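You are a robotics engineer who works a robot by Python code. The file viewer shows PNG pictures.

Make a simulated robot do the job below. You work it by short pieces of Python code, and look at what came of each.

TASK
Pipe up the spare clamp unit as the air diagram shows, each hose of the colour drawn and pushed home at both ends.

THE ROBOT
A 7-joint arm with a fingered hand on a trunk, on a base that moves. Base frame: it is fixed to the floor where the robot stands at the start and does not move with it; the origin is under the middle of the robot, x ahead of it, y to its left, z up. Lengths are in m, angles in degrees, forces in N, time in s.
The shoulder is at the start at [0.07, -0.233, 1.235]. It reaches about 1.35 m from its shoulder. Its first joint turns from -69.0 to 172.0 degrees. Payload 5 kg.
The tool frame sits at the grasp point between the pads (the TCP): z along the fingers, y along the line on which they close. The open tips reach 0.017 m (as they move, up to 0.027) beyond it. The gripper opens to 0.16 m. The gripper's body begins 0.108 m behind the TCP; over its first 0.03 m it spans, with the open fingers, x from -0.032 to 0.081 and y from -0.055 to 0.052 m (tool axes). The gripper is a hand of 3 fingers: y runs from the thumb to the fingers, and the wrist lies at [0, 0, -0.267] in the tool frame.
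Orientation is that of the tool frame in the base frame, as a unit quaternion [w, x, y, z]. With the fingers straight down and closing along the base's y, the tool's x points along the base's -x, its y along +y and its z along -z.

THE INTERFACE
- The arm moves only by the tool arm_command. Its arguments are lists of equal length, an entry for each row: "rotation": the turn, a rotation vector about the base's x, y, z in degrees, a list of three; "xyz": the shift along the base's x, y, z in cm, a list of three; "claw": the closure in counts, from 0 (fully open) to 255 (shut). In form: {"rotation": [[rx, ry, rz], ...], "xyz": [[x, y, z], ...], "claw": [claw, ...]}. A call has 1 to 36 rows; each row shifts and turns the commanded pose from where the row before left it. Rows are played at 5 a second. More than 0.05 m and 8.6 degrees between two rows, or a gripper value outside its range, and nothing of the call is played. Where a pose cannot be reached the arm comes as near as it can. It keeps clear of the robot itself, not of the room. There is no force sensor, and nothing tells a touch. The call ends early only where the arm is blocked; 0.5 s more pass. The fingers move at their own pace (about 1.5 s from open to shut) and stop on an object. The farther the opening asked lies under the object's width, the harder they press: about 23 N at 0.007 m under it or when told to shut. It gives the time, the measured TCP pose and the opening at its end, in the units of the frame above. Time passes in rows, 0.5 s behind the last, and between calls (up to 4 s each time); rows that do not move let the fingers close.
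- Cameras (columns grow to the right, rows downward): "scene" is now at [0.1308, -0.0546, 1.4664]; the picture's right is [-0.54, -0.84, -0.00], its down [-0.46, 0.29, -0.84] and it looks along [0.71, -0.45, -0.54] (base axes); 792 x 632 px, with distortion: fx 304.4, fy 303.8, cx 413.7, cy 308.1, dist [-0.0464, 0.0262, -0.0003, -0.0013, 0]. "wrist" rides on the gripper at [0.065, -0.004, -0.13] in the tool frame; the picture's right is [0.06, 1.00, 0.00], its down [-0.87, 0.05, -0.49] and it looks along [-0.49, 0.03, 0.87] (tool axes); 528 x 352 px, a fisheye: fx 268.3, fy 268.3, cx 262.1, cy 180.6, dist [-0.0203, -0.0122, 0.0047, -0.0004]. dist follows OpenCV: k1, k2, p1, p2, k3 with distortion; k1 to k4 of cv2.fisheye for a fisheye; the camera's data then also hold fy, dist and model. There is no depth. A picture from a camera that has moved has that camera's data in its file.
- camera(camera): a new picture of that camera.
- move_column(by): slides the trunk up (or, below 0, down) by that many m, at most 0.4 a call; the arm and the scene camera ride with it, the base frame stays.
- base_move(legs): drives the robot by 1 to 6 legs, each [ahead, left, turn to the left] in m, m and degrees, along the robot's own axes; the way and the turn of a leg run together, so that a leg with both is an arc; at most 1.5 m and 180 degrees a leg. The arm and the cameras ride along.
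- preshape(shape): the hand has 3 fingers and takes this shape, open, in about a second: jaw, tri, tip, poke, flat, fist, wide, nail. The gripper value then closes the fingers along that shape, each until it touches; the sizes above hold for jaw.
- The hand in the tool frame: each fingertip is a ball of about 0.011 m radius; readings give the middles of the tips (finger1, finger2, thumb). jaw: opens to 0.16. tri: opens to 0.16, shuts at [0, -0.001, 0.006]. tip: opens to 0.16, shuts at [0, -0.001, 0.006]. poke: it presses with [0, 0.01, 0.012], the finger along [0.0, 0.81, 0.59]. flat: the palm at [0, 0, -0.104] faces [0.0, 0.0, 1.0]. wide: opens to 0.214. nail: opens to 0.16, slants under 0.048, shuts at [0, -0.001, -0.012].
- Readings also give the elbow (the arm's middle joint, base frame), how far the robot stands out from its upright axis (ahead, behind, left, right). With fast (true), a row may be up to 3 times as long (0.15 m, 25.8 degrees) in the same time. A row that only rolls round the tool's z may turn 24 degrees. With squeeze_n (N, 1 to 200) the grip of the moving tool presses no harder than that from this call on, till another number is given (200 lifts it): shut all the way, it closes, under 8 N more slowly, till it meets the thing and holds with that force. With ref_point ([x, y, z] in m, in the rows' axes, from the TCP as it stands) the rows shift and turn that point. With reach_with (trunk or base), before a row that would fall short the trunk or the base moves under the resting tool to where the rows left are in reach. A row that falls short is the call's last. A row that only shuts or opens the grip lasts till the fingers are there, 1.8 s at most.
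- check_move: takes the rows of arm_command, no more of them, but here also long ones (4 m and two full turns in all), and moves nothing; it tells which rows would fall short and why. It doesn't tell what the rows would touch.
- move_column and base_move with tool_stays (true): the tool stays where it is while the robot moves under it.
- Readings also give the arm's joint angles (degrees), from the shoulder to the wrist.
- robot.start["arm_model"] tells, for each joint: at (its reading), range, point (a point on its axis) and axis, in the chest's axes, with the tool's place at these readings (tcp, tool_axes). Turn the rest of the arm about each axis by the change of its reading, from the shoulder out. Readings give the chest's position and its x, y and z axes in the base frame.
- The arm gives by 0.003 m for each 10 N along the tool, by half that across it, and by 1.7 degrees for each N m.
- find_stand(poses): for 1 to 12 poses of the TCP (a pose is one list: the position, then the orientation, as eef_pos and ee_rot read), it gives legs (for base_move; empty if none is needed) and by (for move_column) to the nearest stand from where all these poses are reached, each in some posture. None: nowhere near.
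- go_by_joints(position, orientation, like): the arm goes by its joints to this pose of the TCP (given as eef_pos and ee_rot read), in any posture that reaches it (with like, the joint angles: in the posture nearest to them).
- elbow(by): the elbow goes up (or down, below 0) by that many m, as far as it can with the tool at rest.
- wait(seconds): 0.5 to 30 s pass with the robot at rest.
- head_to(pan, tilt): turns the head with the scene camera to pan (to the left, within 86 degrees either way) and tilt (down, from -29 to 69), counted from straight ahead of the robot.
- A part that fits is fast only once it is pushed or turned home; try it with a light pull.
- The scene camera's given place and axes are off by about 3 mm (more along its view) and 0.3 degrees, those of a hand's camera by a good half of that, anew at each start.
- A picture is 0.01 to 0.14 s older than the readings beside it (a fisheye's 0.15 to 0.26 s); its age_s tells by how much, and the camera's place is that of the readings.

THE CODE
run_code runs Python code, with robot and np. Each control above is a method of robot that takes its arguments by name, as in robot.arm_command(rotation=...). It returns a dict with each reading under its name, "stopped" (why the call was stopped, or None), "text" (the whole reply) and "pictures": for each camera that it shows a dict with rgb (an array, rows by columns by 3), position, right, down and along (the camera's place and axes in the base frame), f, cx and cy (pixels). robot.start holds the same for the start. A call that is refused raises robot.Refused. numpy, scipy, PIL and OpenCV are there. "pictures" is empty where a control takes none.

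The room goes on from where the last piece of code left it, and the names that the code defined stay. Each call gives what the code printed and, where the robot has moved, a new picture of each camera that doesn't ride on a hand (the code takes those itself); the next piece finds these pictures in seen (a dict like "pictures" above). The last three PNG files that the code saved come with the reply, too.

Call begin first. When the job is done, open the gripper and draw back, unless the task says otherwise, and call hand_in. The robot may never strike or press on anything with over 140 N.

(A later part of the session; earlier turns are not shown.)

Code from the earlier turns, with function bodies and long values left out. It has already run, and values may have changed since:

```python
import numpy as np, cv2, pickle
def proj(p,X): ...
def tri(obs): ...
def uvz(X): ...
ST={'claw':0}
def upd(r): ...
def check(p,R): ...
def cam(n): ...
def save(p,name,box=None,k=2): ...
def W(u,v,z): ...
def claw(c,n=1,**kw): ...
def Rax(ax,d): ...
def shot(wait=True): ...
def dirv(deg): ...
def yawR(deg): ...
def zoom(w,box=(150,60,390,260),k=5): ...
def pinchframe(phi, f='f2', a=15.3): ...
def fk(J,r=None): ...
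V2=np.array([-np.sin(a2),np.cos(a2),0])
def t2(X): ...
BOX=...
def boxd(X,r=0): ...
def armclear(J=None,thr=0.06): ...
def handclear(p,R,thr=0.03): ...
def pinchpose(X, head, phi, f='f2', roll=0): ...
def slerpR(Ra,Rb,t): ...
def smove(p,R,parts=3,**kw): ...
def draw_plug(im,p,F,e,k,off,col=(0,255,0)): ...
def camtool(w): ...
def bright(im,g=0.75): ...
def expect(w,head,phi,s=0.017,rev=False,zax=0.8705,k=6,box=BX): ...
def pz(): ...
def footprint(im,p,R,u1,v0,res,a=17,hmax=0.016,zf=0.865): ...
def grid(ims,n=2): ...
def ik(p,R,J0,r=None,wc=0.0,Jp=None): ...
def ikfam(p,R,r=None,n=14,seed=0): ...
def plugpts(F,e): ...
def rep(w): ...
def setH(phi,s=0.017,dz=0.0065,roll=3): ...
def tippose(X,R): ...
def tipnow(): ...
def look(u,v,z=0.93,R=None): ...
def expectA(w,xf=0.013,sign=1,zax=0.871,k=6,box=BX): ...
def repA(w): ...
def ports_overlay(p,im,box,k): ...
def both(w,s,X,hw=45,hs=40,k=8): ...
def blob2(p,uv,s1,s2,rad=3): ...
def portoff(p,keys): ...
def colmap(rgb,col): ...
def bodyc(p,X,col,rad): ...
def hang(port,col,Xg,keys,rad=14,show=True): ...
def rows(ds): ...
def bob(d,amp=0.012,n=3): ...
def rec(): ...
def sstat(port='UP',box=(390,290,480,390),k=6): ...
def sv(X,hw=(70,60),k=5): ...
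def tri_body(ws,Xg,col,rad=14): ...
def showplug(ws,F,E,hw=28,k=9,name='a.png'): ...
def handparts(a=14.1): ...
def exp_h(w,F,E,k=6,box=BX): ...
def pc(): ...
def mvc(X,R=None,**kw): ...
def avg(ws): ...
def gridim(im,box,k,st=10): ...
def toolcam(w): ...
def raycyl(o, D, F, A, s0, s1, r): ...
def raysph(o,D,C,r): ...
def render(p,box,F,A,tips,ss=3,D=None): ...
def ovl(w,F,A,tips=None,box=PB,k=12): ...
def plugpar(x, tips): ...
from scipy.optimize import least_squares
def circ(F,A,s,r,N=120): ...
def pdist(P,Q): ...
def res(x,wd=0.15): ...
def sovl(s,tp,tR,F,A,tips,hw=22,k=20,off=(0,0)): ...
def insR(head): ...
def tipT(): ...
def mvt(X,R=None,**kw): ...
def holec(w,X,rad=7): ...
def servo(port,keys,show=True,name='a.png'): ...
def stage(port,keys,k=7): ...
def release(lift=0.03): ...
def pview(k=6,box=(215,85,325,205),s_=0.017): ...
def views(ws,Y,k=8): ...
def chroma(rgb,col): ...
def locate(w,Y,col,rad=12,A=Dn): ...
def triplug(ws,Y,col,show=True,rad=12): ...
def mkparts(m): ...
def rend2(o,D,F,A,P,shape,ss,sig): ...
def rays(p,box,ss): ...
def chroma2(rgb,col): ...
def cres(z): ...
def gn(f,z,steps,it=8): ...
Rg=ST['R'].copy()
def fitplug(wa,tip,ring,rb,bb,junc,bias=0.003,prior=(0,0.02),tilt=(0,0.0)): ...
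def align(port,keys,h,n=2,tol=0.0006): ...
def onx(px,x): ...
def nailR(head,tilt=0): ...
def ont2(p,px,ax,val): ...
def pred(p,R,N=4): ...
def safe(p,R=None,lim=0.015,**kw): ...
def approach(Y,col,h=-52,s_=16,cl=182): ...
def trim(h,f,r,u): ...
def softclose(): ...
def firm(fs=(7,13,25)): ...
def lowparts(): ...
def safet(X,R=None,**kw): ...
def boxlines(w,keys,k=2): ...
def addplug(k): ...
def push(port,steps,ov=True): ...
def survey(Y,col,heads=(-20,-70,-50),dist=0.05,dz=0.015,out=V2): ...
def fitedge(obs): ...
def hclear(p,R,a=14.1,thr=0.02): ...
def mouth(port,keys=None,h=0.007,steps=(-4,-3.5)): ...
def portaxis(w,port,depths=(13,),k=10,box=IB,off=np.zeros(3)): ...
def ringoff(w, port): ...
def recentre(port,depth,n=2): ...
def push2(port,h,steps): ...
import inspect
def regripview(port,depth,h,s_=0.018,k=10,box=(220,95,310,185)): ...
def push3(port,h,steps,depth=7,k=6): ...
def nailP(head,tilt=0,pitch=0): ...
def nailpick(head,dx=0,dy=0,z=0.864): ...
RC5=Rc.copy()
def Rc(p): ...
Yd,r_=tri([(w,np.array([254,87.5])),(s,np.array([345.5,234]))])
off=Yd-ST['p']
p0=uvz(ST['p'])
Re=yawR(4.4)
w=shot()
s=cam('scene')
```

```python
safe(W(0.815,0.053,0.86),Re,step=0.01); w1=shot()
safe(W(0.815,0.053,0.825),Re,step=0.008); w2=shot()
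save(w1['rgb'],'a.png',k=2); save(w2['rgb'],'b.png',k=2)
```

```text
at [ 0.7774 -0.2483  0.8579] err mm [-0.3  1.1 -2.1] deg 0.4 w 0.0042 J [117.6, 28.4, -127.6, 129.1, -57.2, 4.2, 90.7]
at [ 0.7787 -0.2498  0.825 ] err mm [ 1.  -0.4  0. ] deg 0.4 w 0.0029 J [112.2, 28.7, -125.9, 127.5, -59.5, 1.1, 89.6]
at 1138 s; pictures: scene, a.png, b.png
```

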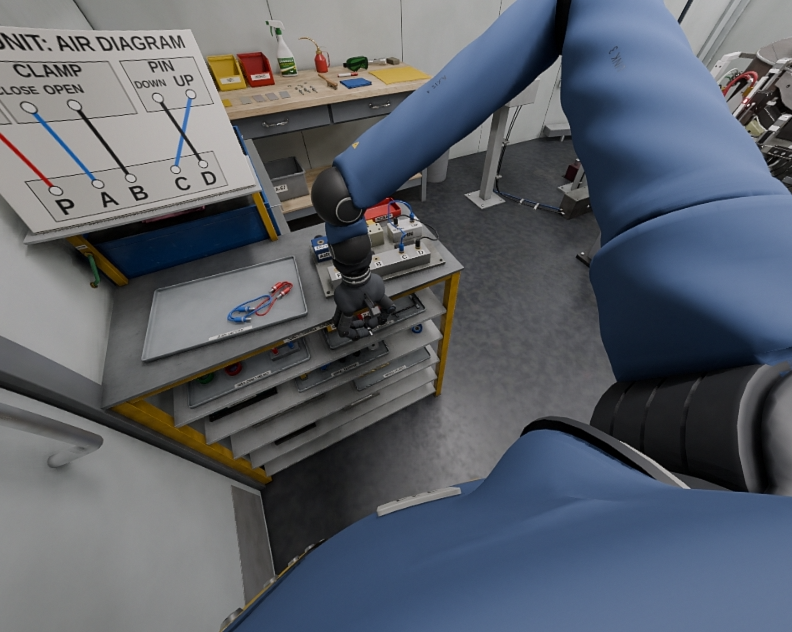

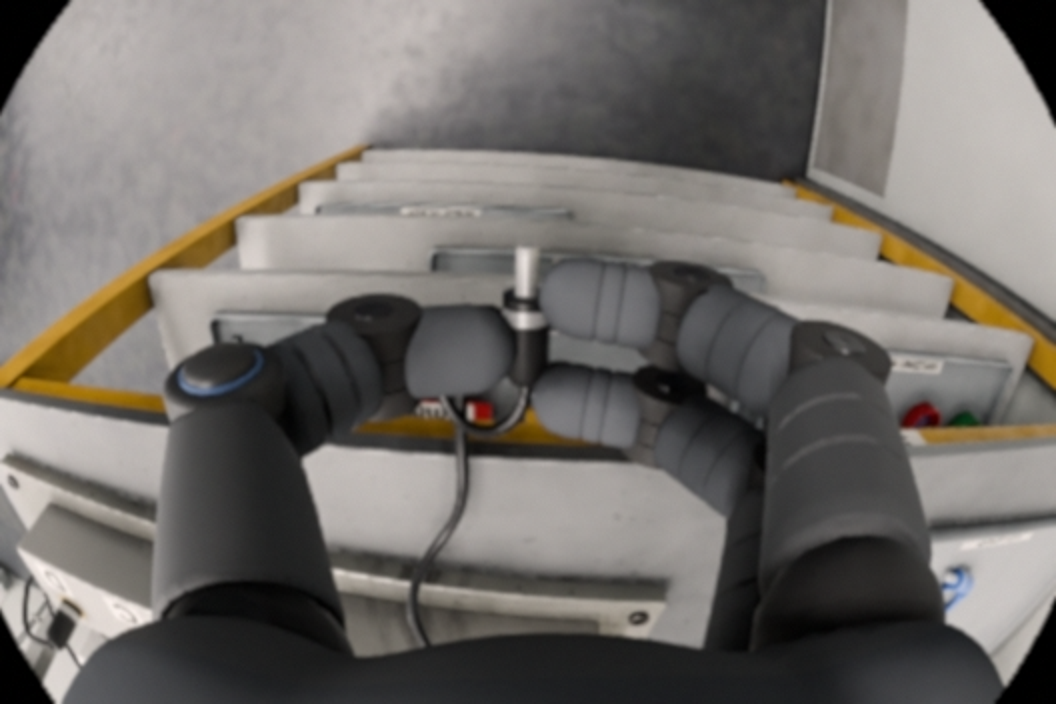

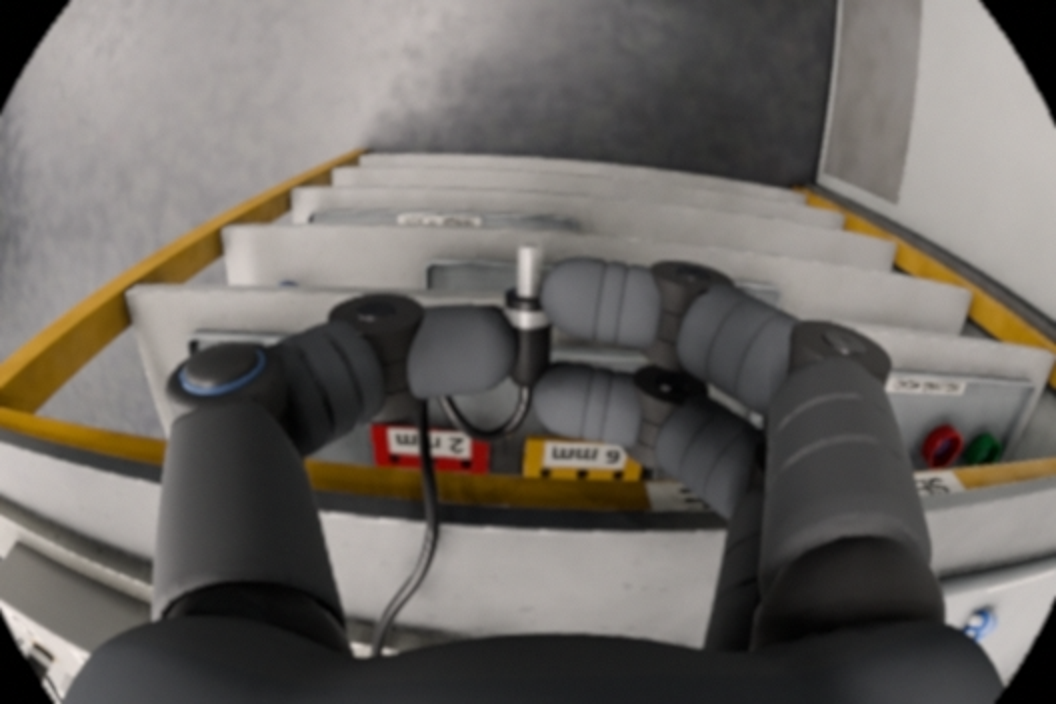

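```python
Rl=Rax(V2,-18)@Re
print(uvz(-Rl[:,2]))
if uvz(-Rl[:,2])[0]>0: Rl=Rax(V2,18)@Re
safe(W(0.812,0.055,0.815),Rl,step=0.008,astep=3)
s=cam('scene'); w=shot(); save(zoom(s,(290,220,410,340),8),'a.png',k=1); save(w['rgb'],'b.png',k=2)
```

```text
[-0.3081 -0.0237  0.9511]
at [ 0.7742 -0.2467  0.8157] err mm [-1.5 -0.3  0.7] deg 0.3 w 0.0029 J [107.7, 44.1, -124.6, 128.3, -47.6, 1.0, 76.4]
at 1140 s; pictures: scene, a.png, b.png
```

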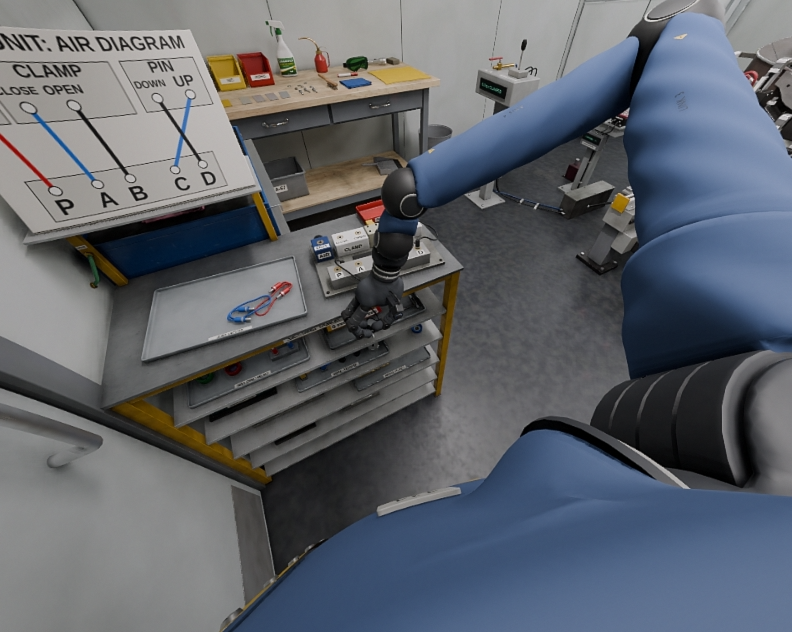

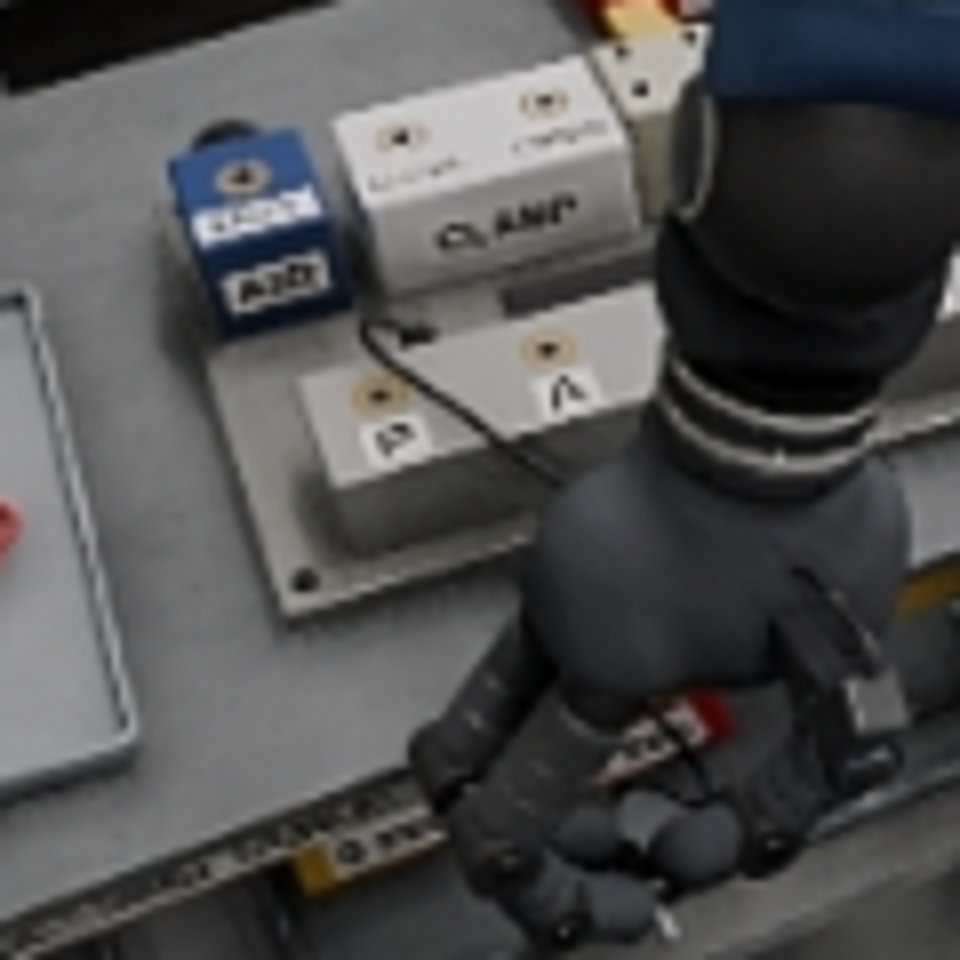

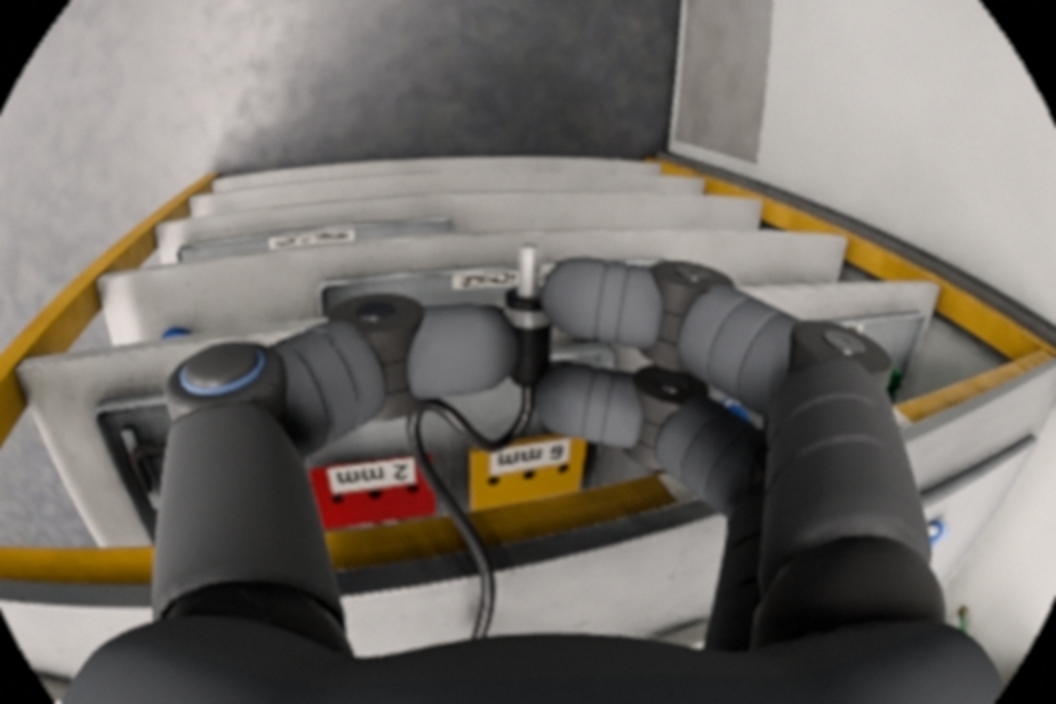

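```python
safe(W(0.812,0.053,0.79),Rl,step=0.006)
w1=shot(); s1=cam('scene')
claw(205,n=2); robot.wait(seconds=2); w=shot(); s=cam('scene')
save(np.hstack([zoom(s1,(290,220,410,370),6),zoom(s,(290,220,410,370),6)]),'a.png',k=1); save(w1['rgb'],'b.png',k=1.5); save(w['rgb'],'c.png',k=2)
```

```text
pred {'h_table': 0.02} [ 105.   44. -126.  126.  -46.   -1.   74.]
at [ 0.7757 -0.2477  0.7918] err mm [0.8 0.6 1.8] deg 0.3 w 0.0029 J [103.2, 44.5, -122.2, 127.1, -48.8, -1.2, 74.7]
claw 205 w 0.0295 [[0.0153, 0.0261, -0.0117], [-0.0153, 0.0264, -0.0111], [-0.0003, -0.0276, -0.0131]]
at 1147 s; pictures: scene, a.png, b.png, c.png
```

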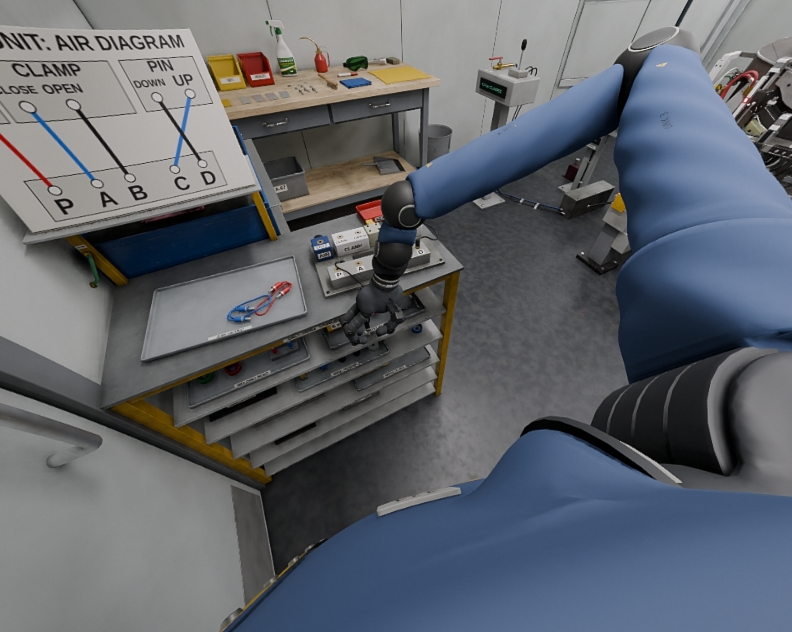

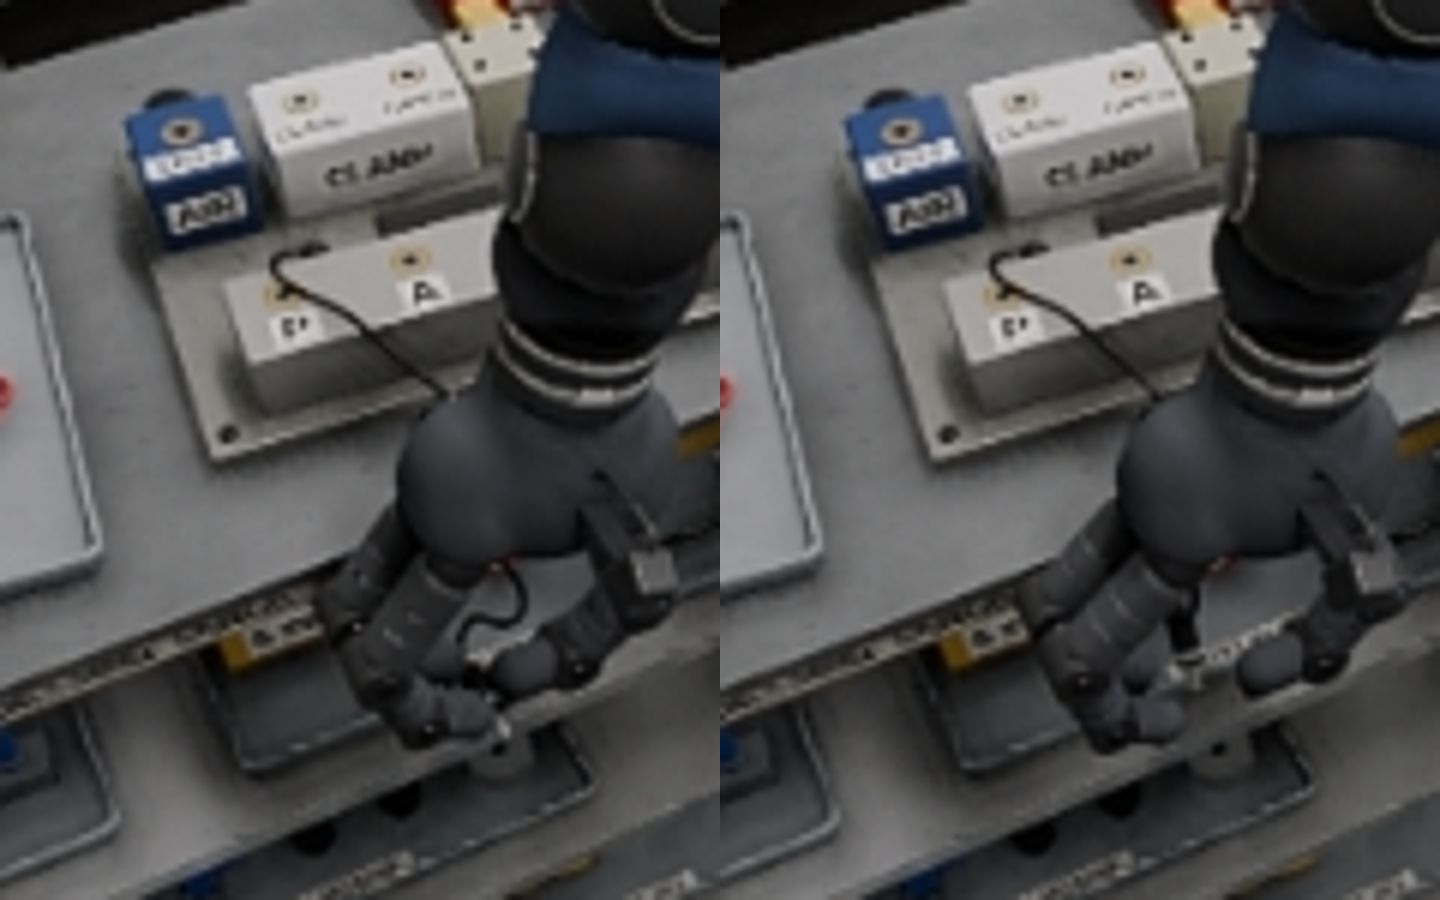

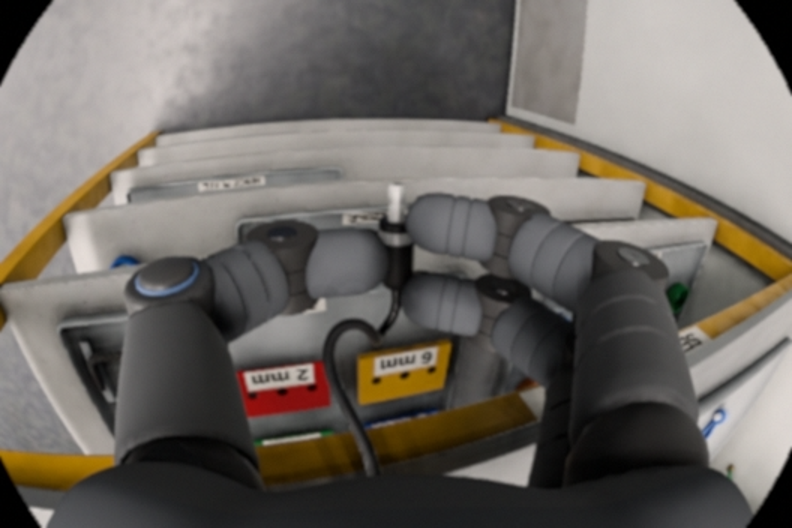

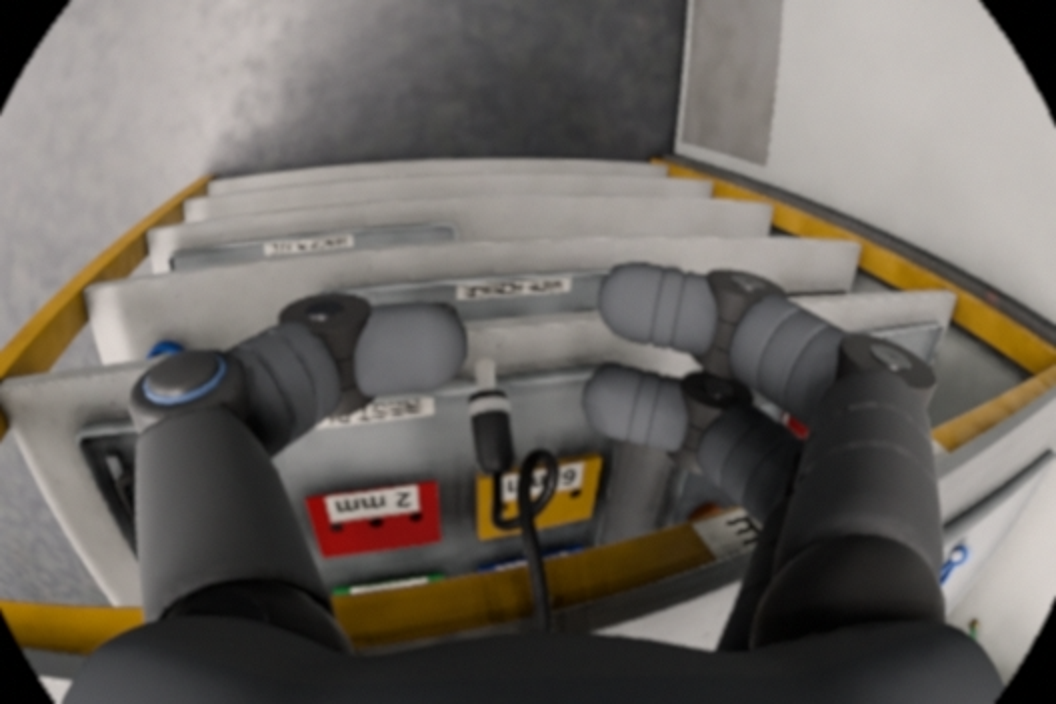

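```python
Y,r_=tri([(w,np.array([245,214.])),(s,np.array([367.5,327]))]); print(uvz(Y),r_,t2(Y))
safe(W(0.80,0.11,0.80),Rl,step=0.015)
upd(robot.preshape(shape='tip')); claw(188,squeeze_n=4)
PHI=30; c,e,l,n=pinchframe(PHI,'f1')
ws=survey(Y,'black',heads=(-70,-20,-45),dist=0.06,dz=0.015)
ims=[]
for w_ in ws:
    q=proj(w_,Y).astype(int); box=(q[0]-35,q[1]-45,q[0]+35,q[1]+55); ims.append(gridim(bright(zoom(w_,box,8),0.6),box,8))
save(np.hstack(ims),'a.png',k=1); save(ws[-1]['rgb'],'b.png',k=2)
```

```text
[0.8067 0.0197 0.7907] [array([-0.1, -0.8]), array([-0. , -0.2])] [ 0.8058 -0.0423  0.7907]
at [ 0.7843 -0.1915  0.8009] err mm [-0.3 -0.6  0.9] deg 0.4 w 0.0296 J [103.8, 47.6, -122.7, 134.4, -49.6, -5.3, 76.9]
claw 188 w 0.0413 [[0.0146, 0.0312, 0.007], [-0.0153, 0.0313, 0.0069], [0.0001, -0.0336, 0.0048]]
at [ 0.756  -0.2218  0.813 ] err mm [-0.3 -1.1 -0.8] deg 0.3 w 0.0416 J [103.3, 43.1, -125.8, 143.7, -54.5, -43.1, 97.7]
at [ 0.7217 -0.2121  0.8144] err mm [-0.5  1.3  0.6] deg 0.3 w 0.0416 J [104.2, 62.9, -123.7, 134.4, -40.0, -6.7, 22.3]
at [ 0.733  -0.2268  0.8123] err mm [ 0.5 -0.2 -1.5] deg 0.3 w 0.0416 J [101.9, 58.6, -122.9, 139.3, -41.2, -26.0, 50.7]
at 1159 s; pictures: scene, a.png, b.png
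```

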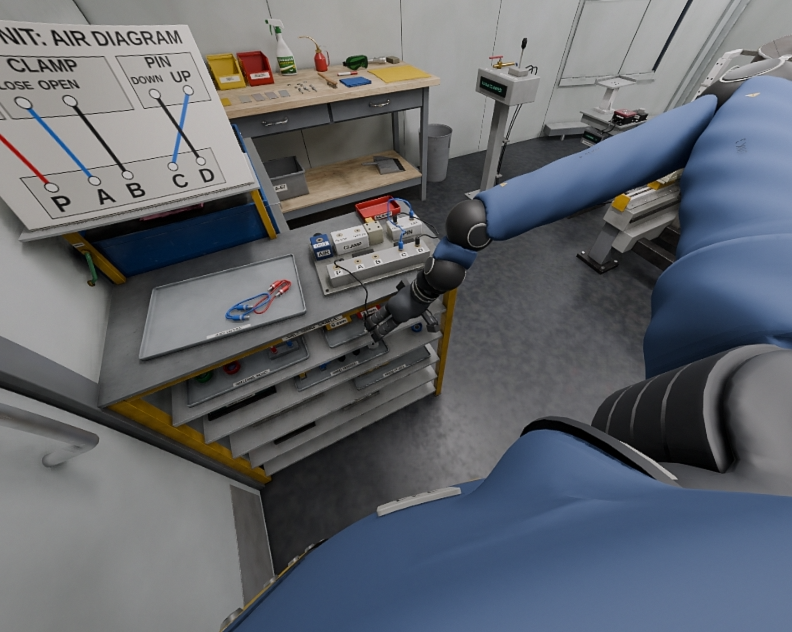

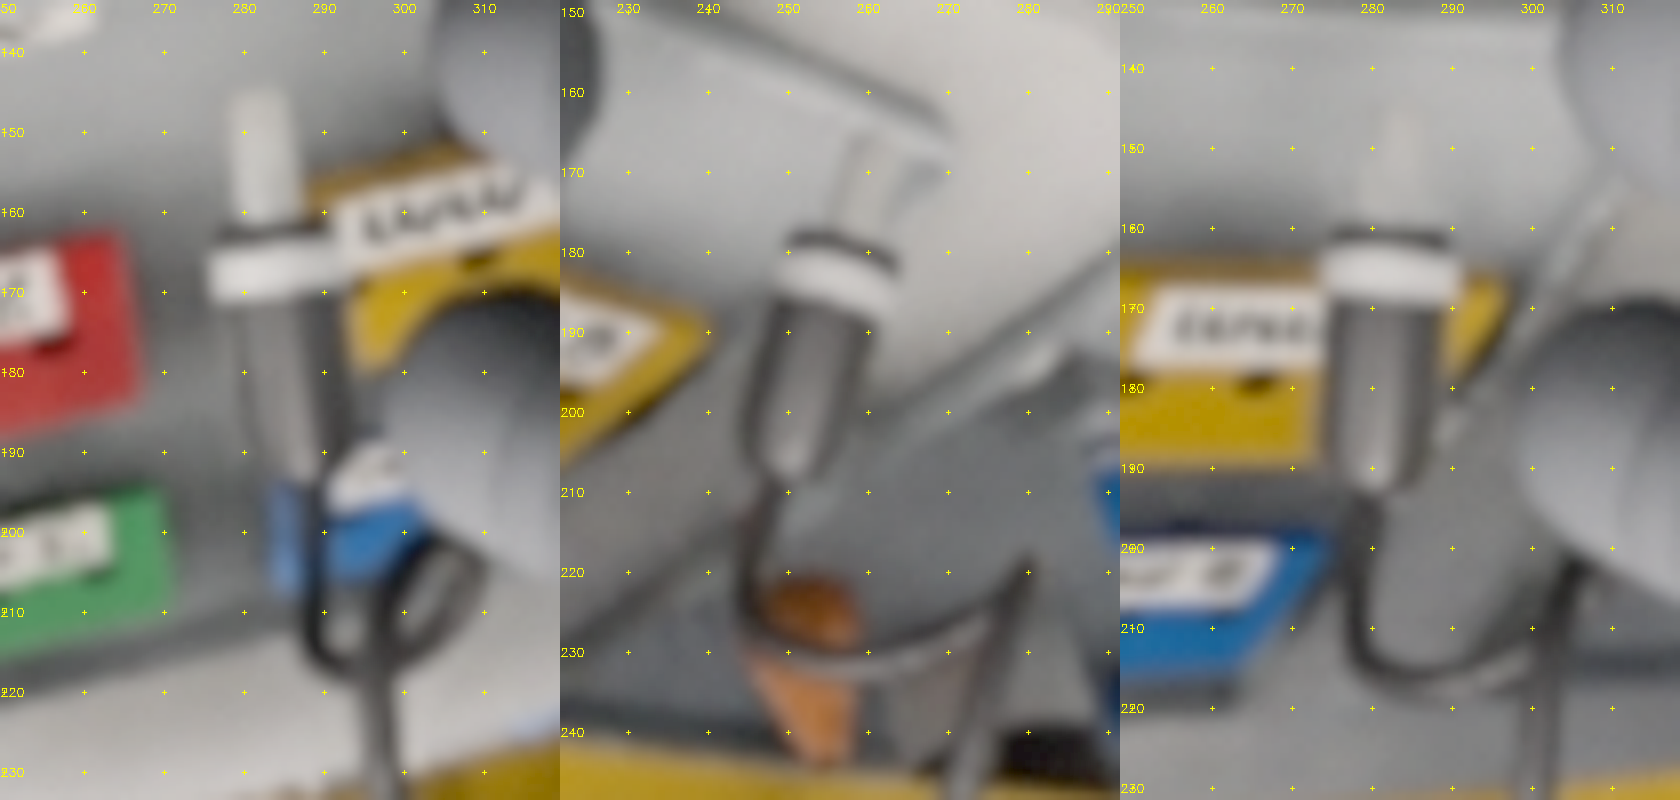

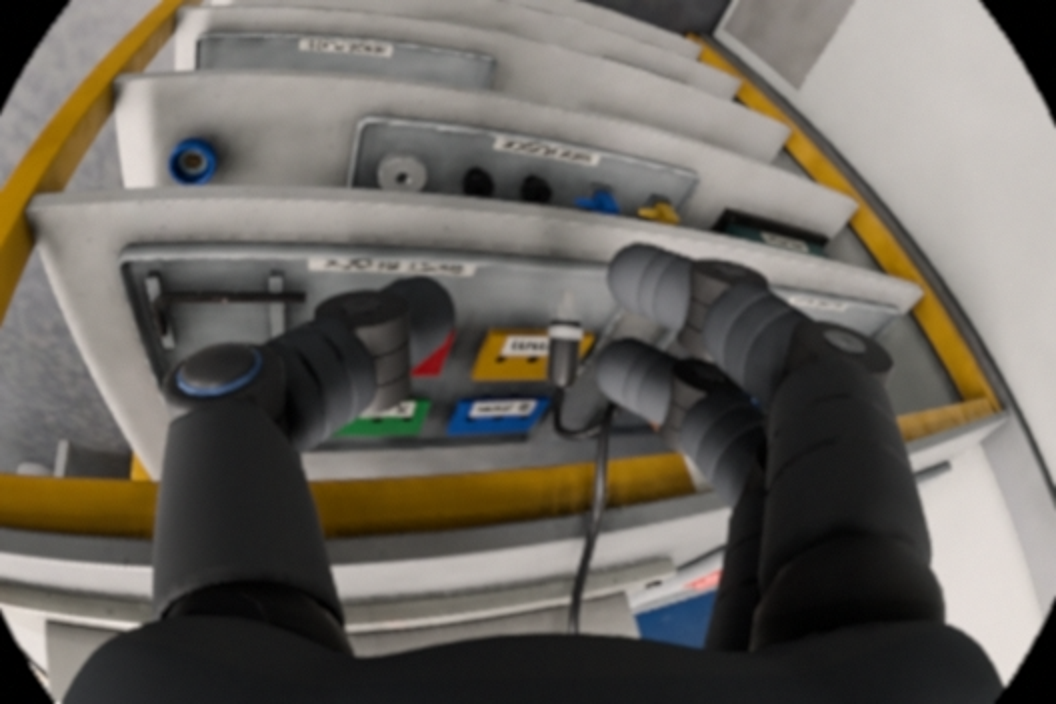

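```python
def fitfree(ws,tips,fls,rears,show=True,k=8):
    T,r1=tri([(w_,np.array(q,float)) for w_,q in zip(ws,tips)]); F,r2=tri([(w_,np.array(q,float)) for w_,q in zip(ws,fls)]); B,r3=tri([(w_,np.array(q,float)) for w_,q in zip(ws,rears)])
    print('T',uvz(T),r1,'\nF',uvz(F),r2,'\nB',uvz(B),r3,np.linalg.norm(T-B))
    def res(x):
        A=x[3:]/np.linalg.norm(x[3:]); r=[]
        for w_,a,b,c_ in zip(ws,tips,fls,rears): r+= [0.5*(proj(w_,x[:3]+A*0.013)-a),proj(w_,x[:3])-b,proj(w_,x[:3]-A*0.026)-c_]
        return np.r_[np.concatenate(r),np.linalg.norm(x[3:])-1]
    so=least_squares(res,np.r_[F,(T-B)/np.linalg.norm(T-B)]); F=so.x[:3]; A=so.x[3:]/np.linalg.norm(so.x[3:])
    print('F',uvz(F),t2(F),'A',uvz(A),'tilt',np.degrees(np.arccos(-A[2])),'rms',np.sqrt((so.fun**2).mean()))
    if show:
        ims=[]
        for w_ in ws:
            q=proj(w_,F-A*0.006).astype(int); box=(q[0]-35,q[1]-45,q[0]+35,q[1]+45); im=bright(zoom(w_,box,k),0.6); draw_plug(im,w_,F,A,k,box[:2]); ims.append(gridim(im,box,k))
        save(np.hstack(ims),'a.png',k=1)
    return F,A
Fh,Ah=fitfree(ws,[(281.5,145),(261.5,166),(283,145)],[(283.5,162),(257,179.5),(282,160.5)],[(287.5,194.5),(249.5,208.5),(280,193)])
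```

```text
T [0.8099 0.0291 0.7645] [array([-0.4,  0.4]), array([-0.7, -0.8]), array([1.5, 0.3])] 
F [0.8088 0.0217 0.7753] [array([-0.5, -0.3]), array([-0.4, -0.4]), array([1. , 0.6])] 
B [0.8067 0.0081 0.7976] [array([-0.3, -0.1]), array([-0.4, -0.4]), array([0.7, 0.4])] 0.03939714330166847
F [0.8087 0.0219 0.7755] [ 0.808  -0.0402  0.7755] A [ 0.0729  0.5347 -0.8419] tilt 32.659451780028704 rms 0.47729157901892083
at 1159 s; pictures: a.png
```

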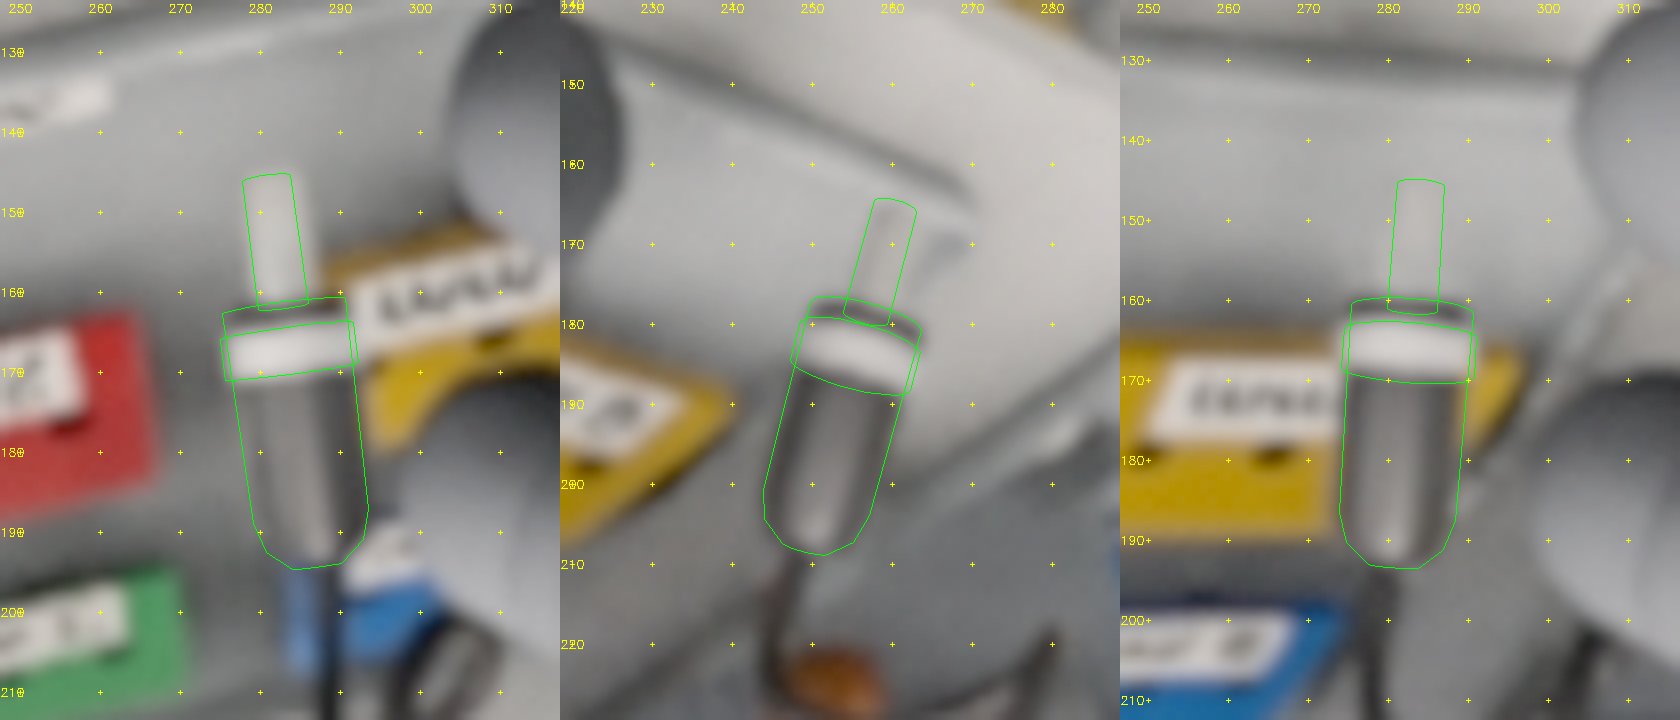

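```python
print(BOX['rail'][1:],BOX['table'][1:])
def pinchposeA(X,A,head,phi,roll=0):
    c_,e_,l_,n_=pinchframe(phi,'f1'); N=-np.array(A); E=dirv(head); E=E-N*(E@N); E/=np.linalg.norm(E)
    R=np.stack([E,np.cross(N,E),N],1)@np.stack([e_,np.cross(n_,e_),n_],1).T
    R=Rax(E,roll)@R
    return X-R@c_,R
Xp=Fh-Ah*0.017
def minclear(p,R,As=(14.1,24)):
    best=(99,)
    for a in As:
        for k,v in hclear(p,R,a,0.03).items():
            if v[0]<best[0]: best=(v[0],k,v[1],a)
    return best
for head in (-110,-90,-75,-60,-45,-30):
    for roll in (-10,0,10):
        for phi in range(30,95,5):
            p_,R_=pinchposeA(Xp,Ah,head,phi,roll); m=minclear(p_,R_)
            if m[0]>5: print(head,roll,'phi',phi,m,'wrist dir',uvz(-R_[:,2]).round(2)); break
```

```text
([0.51, -0.098, 0.815], [1.4, -0.065, 0.85]) ([0.497, -0.47, 0.85], [1.4, -0.057, 0.862])
at 1159 s; pictures: none, as the robot has not moved
```

```python
for s_ in (0.017,0.013):
  Xp=Fh-Ah*s_
  for head in (-100,-80,-60,-45):
    for phi in (50,60,70,80,90):
        p_,R_=pinchposeA(Xp,Ah,head,phi,0); print(s_,head,phi,minclear(p_,R_,(14.1,)),minclear(p_,R_,(22,)),uvz(-R_[:,2]).round(2))
```

```text
0.017 -100 50 (0.0, 'rail', 'f1dj', 14.1) (0.0, 'rail', 'f1dj', 22) [0.05 0.29 0.95]
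0.017 -100 60 (0.0, 'rail', 'f1dj', 14.1) (0.0, 'rail', 'f1dj', 22) [0.08 0.45 0.89]
0.017 -100 70 (0.0, 'rail', 'f1dj', 14.1) (0.0, 'rail', 'f1dj', 22) [0.1  0.6  0.79]
0.017 -100 80 (0.0, 'rail', 'f2tip', 14.1) (0.0, 'rail', 'f1dj', 22) [0.12 0.73 0.68]
0.017 -100 90 (0.0, 'rail', 'f2tip', 14.1) (0.0, 'rail', 'f2tip', 22) [0.13 0.83 0.54]
0.017 -80 50 (0.0, 'rail', 'f2dj', 14.1) (0.0, 'rail', 'f1dj', 22) [-0.26  0.29  0.92]
0.017 -80 60 (0.0, 'rail', 'f2dj', 14.1) (0.0, 'rail', 'f2tip', 22) [-0.27  0.45  0.85]
0.017 -80 70 (0.0, 'rail', 'f2tip', 14.1) (0.0, 'rail', 'f2tip', 22) [-0.28  0.59  0.76]
0.017 -80 80 (0.0, 'rail', 'f2tip', 14.1) (0.0, 'rail', 'f2tip', 22) [-0.28  0.72  0.64]
0.017 -80 90 (0.0, 'rail', 'f2tip', 14.1) (0.0, 'rail', 'f2tip', 22) [-0.27  0.82  0.5 ]
0.017 -60 50 (0.0, 'rail', 'f2dj', 14.1) (0.0, 'rail', 'f2dj', 22) [-0.52  0.18  0.84]
0.017 -60 60 (0.0, 'rail', 'f2dj', 14.1) (0.0, 'rail', 'f2tip', 22) [-0.57  0.33  0.76]
0.017 -60 70 (0.0, 'rail', 'f2tip', 14.1) (0.0, 'rail', 'f2tip', 22) [-0.6   0.47  0.65]
0.017 -60 80 (0.0, 'rail', 'f2tip', 14.1) (0.0, 'rail', 'f2tip', 22) [-0.61  0.59  0.53]
0.017 -60 90 (0.0, 'rail', 'f2tip', 14.1) (0.0, 'rail', 'f2tip', 22) [-0.61  0.69  0.39]
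0.017 -45 50 (0.0, 'rail', 'f2dj', 14.1) (0.0, 'rail', 'f2tip', 22) [-0.65  0.07  0.75]
0.017 -45 60 (0.0, 'rail', 'f2tip', 14.1) (0.0, 'rail', 'f2tip', 22) [-0.72  0.2   0.66]
0.017 -45 70 (0.0, 'rail', 'f2tip', 14.1) (0.0, 'rail', 'f2tip', 22) [-0.77  0.33  0.55]
0.017 -45 80 (0.0, 'rail', 'f2tip', 14.1) (0.0, 'rail', 'f2tip', 22) [-0.79  0.45  0.42]
0.017 -45 90 (0.0, 'rail', 'f2tip', 14.1) (0.0, 'rail', 'f2tip', 22) [-0.79  0.55  0.28]
0.013 -100 50 (0.0, 'rail', 'f1dj', 14.1) (0.0, 'rail', 'f1dj', 22) [0.05 0.29 0.95]
0.013 -100 60 (0.0, 'rail', 'f1mj', 14.1) (0.0, 'rail', 'f1dj', 22) [0.08 0.45 0.89]
0.013 -100 70 (0.0, 'rail', 'f2dj', 14.1) (0.0, 'rail', 'f1dj', 22) [0.1  0.6  0.79]
0.013 -100 80 (0.0, 'rail', 'f2tip', 14.1) (0.0, 'rail', 'f2tip', 22) [0.12 0.73 0.68]
0.013 -100 90 (0.0, 'rail', 'f2tip', 14.1) (0.0, 'rail', 'f2tip', 22) [0.13 0.83 0.54]
0.013 -80 50 (0.0, 'rail', 'f2dj', 14.1) (0.0, 'rail', 'f2dj', 22) [-0.26  0.29  0.92]
0.013 -80 60 (0.0, 'rail', 'f2dj', 14.1) (0.0, 'rail', 'f2dj', 22) [-0.27  0.45  0.85]
0.013 -80 70 (0.0, 'rail', 'f2dj', 14.1) (0.0, 'rail', 'f2tip', 22) [-0.28  0.59  0.76]
0.013 -80 80 (0.0, 'rail', 'f2tip', 14.1) (0.0, 'rail', 'f2tip', 22) [-0.28  0.72  0.64]
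0.013 -80 90 (0.0, 'rail', 'f2tip', 14.1) (0.0, 'rail', 'f2tip', 22) [-0.27  0.82  0.5 ]
0.013 -60 50 (0.0, 'rail', 'f2dj', 14.1) (0.0, 'rail', 'f2dj', 22) [-0.52  0.18  0.84]
0.013 -60 60 (0.0, 'rail', 'f2dj', 14.1) (0.0, 'rail', 'f2tip', 22) [-0.57  0.33  0.76]
0.013 -60 70 (0.0, 'rail', 'f2dj', 14.1) (0.0, 'rail', 'f2tip', 22) [-0.6   0.47  0.65]
0.013 -60 80 (0.0, 'rail', 'f2tip', 14.1) (0.0, 'rail', 'f2tip', 22) [-0.61  0.59  0.53]
0.013 -60 90 (0.0, 'rail', 'f2tip', 14.1) (0.0, 'rail', 'f2tip', 22) [-0.61  0.69  0.39]
0.013 -45 50 (0.0, 'rail', 'f2dj', 14.1) (0.0, 'rail', 'f2dj', 22) [-0.65  0.07  0.75]
0.013 -45 60 (0.0, 'rail', 'f2dj', 14.1) (0.0, 'rail', 'f2tip', 22) [-0.72  0.2   0.66]
0.013 -45 70 (0.0, 'rail', 'f2tip', 14.1) (0.0, 'rail', 'f2tip', 22) [-0.77  0.33  0.55]
0.013 -45 80 (0.0, 'rail', 'f2tip', 14.1) (0.0, 'rail', 'f2tip', 22) [-0.79  0.45  0.42]
0.013 -45 90 (0.0, 'rail', 'f2tip', 14.1) (0.0, 'rail', 'f2tip', 22) [-0.79  0.55  0.28]
at 1159 s; pictures: none, as the robot has not moved
```

```python
for s_ in (0.010,0.004):
  Xp=Fh-Ah*s_
  for head in (-80,-60):
    for phi in (90,100,110,120):
        p_,R_=pinchposeA(Xp,Ah,head,phi,0); print(s_,head,phi,minclear(p_,R_,(14.1,)),minclear(p_,R_,(22,)),uvz(-R_[:,2]).round(2))
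p_,R_=pinchposeA(Fh-Ah*0.004,Ah,-65,100,0); print(check(p_+V2*0.03,R_))
s=cam('scene'); save(zoom(s,(310,230,400,340),9),'a.png',k=1)
```

```text
0.01 -80 90 (0.2, 'rail', 'f2tip', 14.1) (0.0, 'rail', 'f2tip', 22) [-0.27  0.82  0.5 ]
0.01 -80 100 (1.6, 'rail', 'f2tip', 14.1) (0.0, 'rail', 'f2tip', 22) [-0.25  0.9   0.35]
0.01 -80 110 (4.5, 'rail', 'f2nail', 14.1) (0.5, 'rail', 'f2nail', 22) [-0.23  0.96  0.18]
0.01 -80 120 (5.7, 'rail', 'f2nail', 14.1) (6.1, 'rail', 'f2nail', 22) [-0.2   0.98  0.01]
0.01 -60 90 (0.2, 'rail', 'f2tip', 14.1) (0.0, 'rail', 'f2tip', 22) [-0.61  0.69  0.39]
0.01 -60 100 (1.8, 'rail', 'f2tip', 14.1) (1.2, 'rail', 'f2tip', 22) [-0.59  0.78  0.24]
0.01 -60 110 (4.7, 'rail', 'f2nail', 14.1) (2.0, 'rail', 'f2nail', 22) [-0.55  0.83  0.08]
0.01 -60 120 (5.1, 'rail', 'f2nail', 14.1) (7.0, 'rail', 'f2nail', 22) [-0.49  0.87 -0.09]
0.004 -80 90 (6.1, 'rail', 'f2tip', 14.1) (1.8, 'rail', 'f2tip', 22) [-0.27  0.82  0.5 ]
0.004 -80 100 (7.2, 'rail', 'f2tip', 14.1) (4.0, 'rail', 'f2tip', 22) [-0.25  0.9   0.35]
0.004 -80 110 (9.9, 'rail', 'f2tip', 14.1) (5.9, 'rail', 'f2nail', 22) [-0.23  0.96  0.18]
0.004 -80 120 (10.9, 'rail', 'f2nail', 14.1) (9.4, 'rail', 'f2nail', 22) [-0.2   0.98  0.01]
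0.004 -60 90 (6.2, 'rail', 'f2tip', 14.1) (2.7, 'rail', 'f2tip', 22) [-0.61  0.69  0.39]
0.004 -60 100 (7.4, 'rail', 'f2tip', 14.1) (5.6, 'rail', 'f2tip', 22) [-0.59  0.78  0.24]
0.004 -60 110 (10.0, 'rail', 'f2tip', 14.1) (6.4, 'rail', 'f2nail', 22) [-0.55  0.83  0.08]
0.004 -60 120 (10.7, 'rail', 'f2nail', 14.1) (10.3, 'rail', 'f2nail', 22) [-0.49  0.87 -0.09]
every row is in reach
fingertips at the last pose, as now bent (base frame): [[0.797, -0.251, 0.798], [0.776, -0.26, 0.817], [0.741, -0.249, 0.761]]
at 1159 s; pictures: scene, a.png
```

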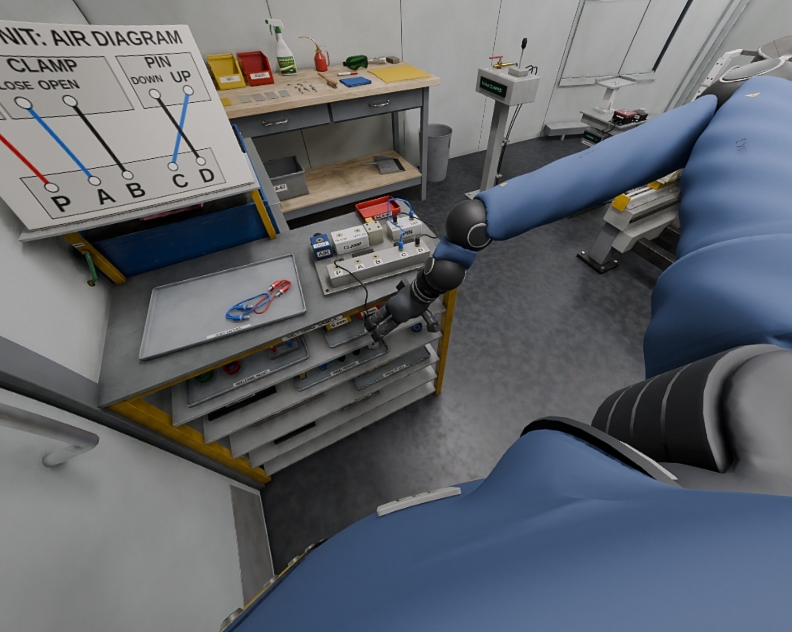

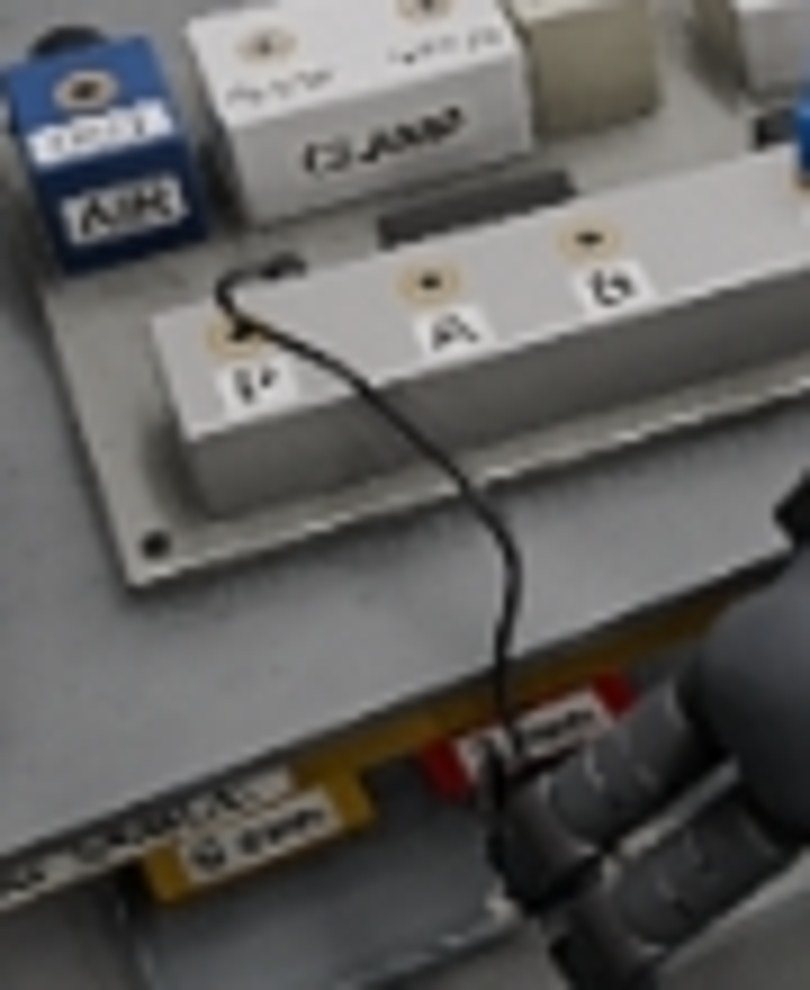

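```python
HP={a:np.vstack(list(handparts(a).values())) for a in (13,20)}
def fastclear(p,R,keys=('rail','table','manifold','sh1','tray1','leg'),As=(13,20)):
    best=9
    for a in As:
        P=p+HP[a]@R.T
        for k in keys:
            f,lo,hi=BOX[k]; Q=f(P) if f(P[:2]).shape==(2,3) else np.array([f(x) for x in P])
            d=np.maximum(np.array(lo)-Q,Q-np.array(hi)); sd=np.linalg.norm(np.maximum(d,0),axis=1)+np.minimum(d.max(1),0); best=min(best,sd.min())
    return best*1000
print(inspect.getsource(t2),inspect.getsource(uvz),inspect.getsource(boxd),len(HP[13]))
for s_ in (0.017,0.013,0.010):
  for phi in (50,60,70,80):
    out=[]
    for head in range(-110,-29,10):
      for roll in (-25,-15,-5,5,15,25):
        p_,R_=pinchposeA(Fh-Ah*s_,Ah,head,phi,roll); out.append((round(fastclear(p_,R_,('rail','table')),1),head,roll))
    print(s_,phi,sorted(out)[::-1][:4])
```

```text
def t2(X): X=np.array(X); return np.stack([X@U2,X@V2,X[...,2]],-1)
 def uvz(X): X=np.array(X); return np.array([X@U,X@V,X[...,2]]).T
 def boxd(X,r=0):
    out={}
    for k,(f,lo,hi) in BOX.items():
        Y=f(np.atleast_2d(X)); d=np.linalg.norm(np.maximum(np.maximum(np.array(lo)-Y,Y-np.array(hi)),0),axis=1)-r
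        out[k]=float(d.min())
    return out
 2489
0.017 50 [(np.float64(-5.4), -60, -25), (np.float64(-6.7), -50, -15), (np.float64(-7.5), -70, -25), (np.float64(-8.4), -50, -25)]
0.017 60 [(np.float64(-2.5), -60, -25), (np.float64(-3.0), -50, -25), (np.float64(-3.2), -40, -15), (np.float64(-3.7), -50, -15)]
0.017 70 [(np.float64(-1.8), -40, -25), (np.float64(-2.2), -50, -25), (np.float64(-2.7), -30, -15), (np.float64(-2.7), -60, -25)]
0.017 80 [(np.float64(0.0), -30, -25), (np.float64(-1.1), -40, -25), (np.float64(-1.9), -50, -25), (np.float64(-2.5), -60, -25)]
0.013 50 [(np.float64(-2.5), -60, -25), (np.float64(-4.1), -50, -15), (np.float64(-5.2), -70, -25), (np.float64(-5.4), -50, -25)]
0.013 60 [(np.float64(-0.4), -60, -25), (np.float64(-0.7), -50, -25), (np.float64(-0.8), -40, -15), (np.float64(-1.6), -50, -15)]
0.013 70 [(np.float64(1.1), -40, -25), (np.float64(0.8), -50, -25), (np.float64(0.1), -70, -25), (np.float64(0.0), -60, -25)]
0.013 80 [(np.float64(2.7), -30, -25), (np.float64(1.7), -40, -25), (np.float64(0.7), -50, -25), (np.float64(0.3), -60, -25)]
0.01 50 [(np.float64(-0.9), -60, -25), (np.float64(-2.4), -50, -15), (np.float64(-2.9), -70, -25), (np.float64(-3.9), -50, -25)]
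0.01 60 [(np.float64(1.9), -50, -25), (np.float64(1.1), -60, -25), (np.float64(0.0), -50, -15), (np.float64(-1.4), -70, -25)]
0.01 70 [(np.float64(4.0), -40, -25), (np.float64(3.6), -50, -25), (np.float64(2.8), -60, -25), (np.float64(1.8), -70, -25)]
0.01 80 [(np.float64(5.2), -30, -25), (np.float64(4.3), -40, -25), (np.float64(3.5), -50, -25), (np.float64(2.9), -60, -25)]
at 1159 s; pictures: none, as the robot has not moved
```

```python
PHI=100; c,e,l,n=pinchframe(PHI,'f1')
Xp=Fh-Ah*0.0045
pg,Rg=pinchposeA(Xp,Ah,-60,100,-8); print(fastclear(pg,Rg,As=(14,22)))
zt=Rg[:,2]; print(uvz(zt))
safe(ST['p']+V2*0.05+[0,0,-0.01],step=0.02)
claw(212)
safe(pg-zt*0.06,Rg,step=0.02); wa1=shot()
safe(pg-zt*0.02,Rg,step=0.01); wa2=shot()
def pv(w,F,A,s_,k=6,box=(205,90,335,230)):
    tp,tR=camtool(w); X=tp+tR@c; im=bright(zoom(w,box,k),0.7); draw_plug(im,w,F,A,k,box[:2],col=(255,0,0)); draw_plug(im,w,X+A*s_,A,k,box[:2]); 
    print('need (tool x,y,z)',((F-A*s_-X)@tR*1000).round(1)); return gridim(im,box,k)
save(np.hstack([pv(wa1,Fh,Ah,0.0045),pv(wa2,Fh,Ah,0.0045)]),'a.png',k=1)
```

```text
Traceback (most recent call last):
  File "code222", line 3, in <module>
    pg,Rg=pinchposeA(Xp,Ah,-60,100,-8); print(fastclear(pg,Rg,As=(14,22)))
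                                              ~~~~~~~~~^^^^^^^^^^^^^^^^^^
  File "code221", line 5, in fastclear
    P=p+HP[a]@R.T
        ~~^^^
KeyError: 14
at 1159 s; pictures: none, as the robot has not moved
```

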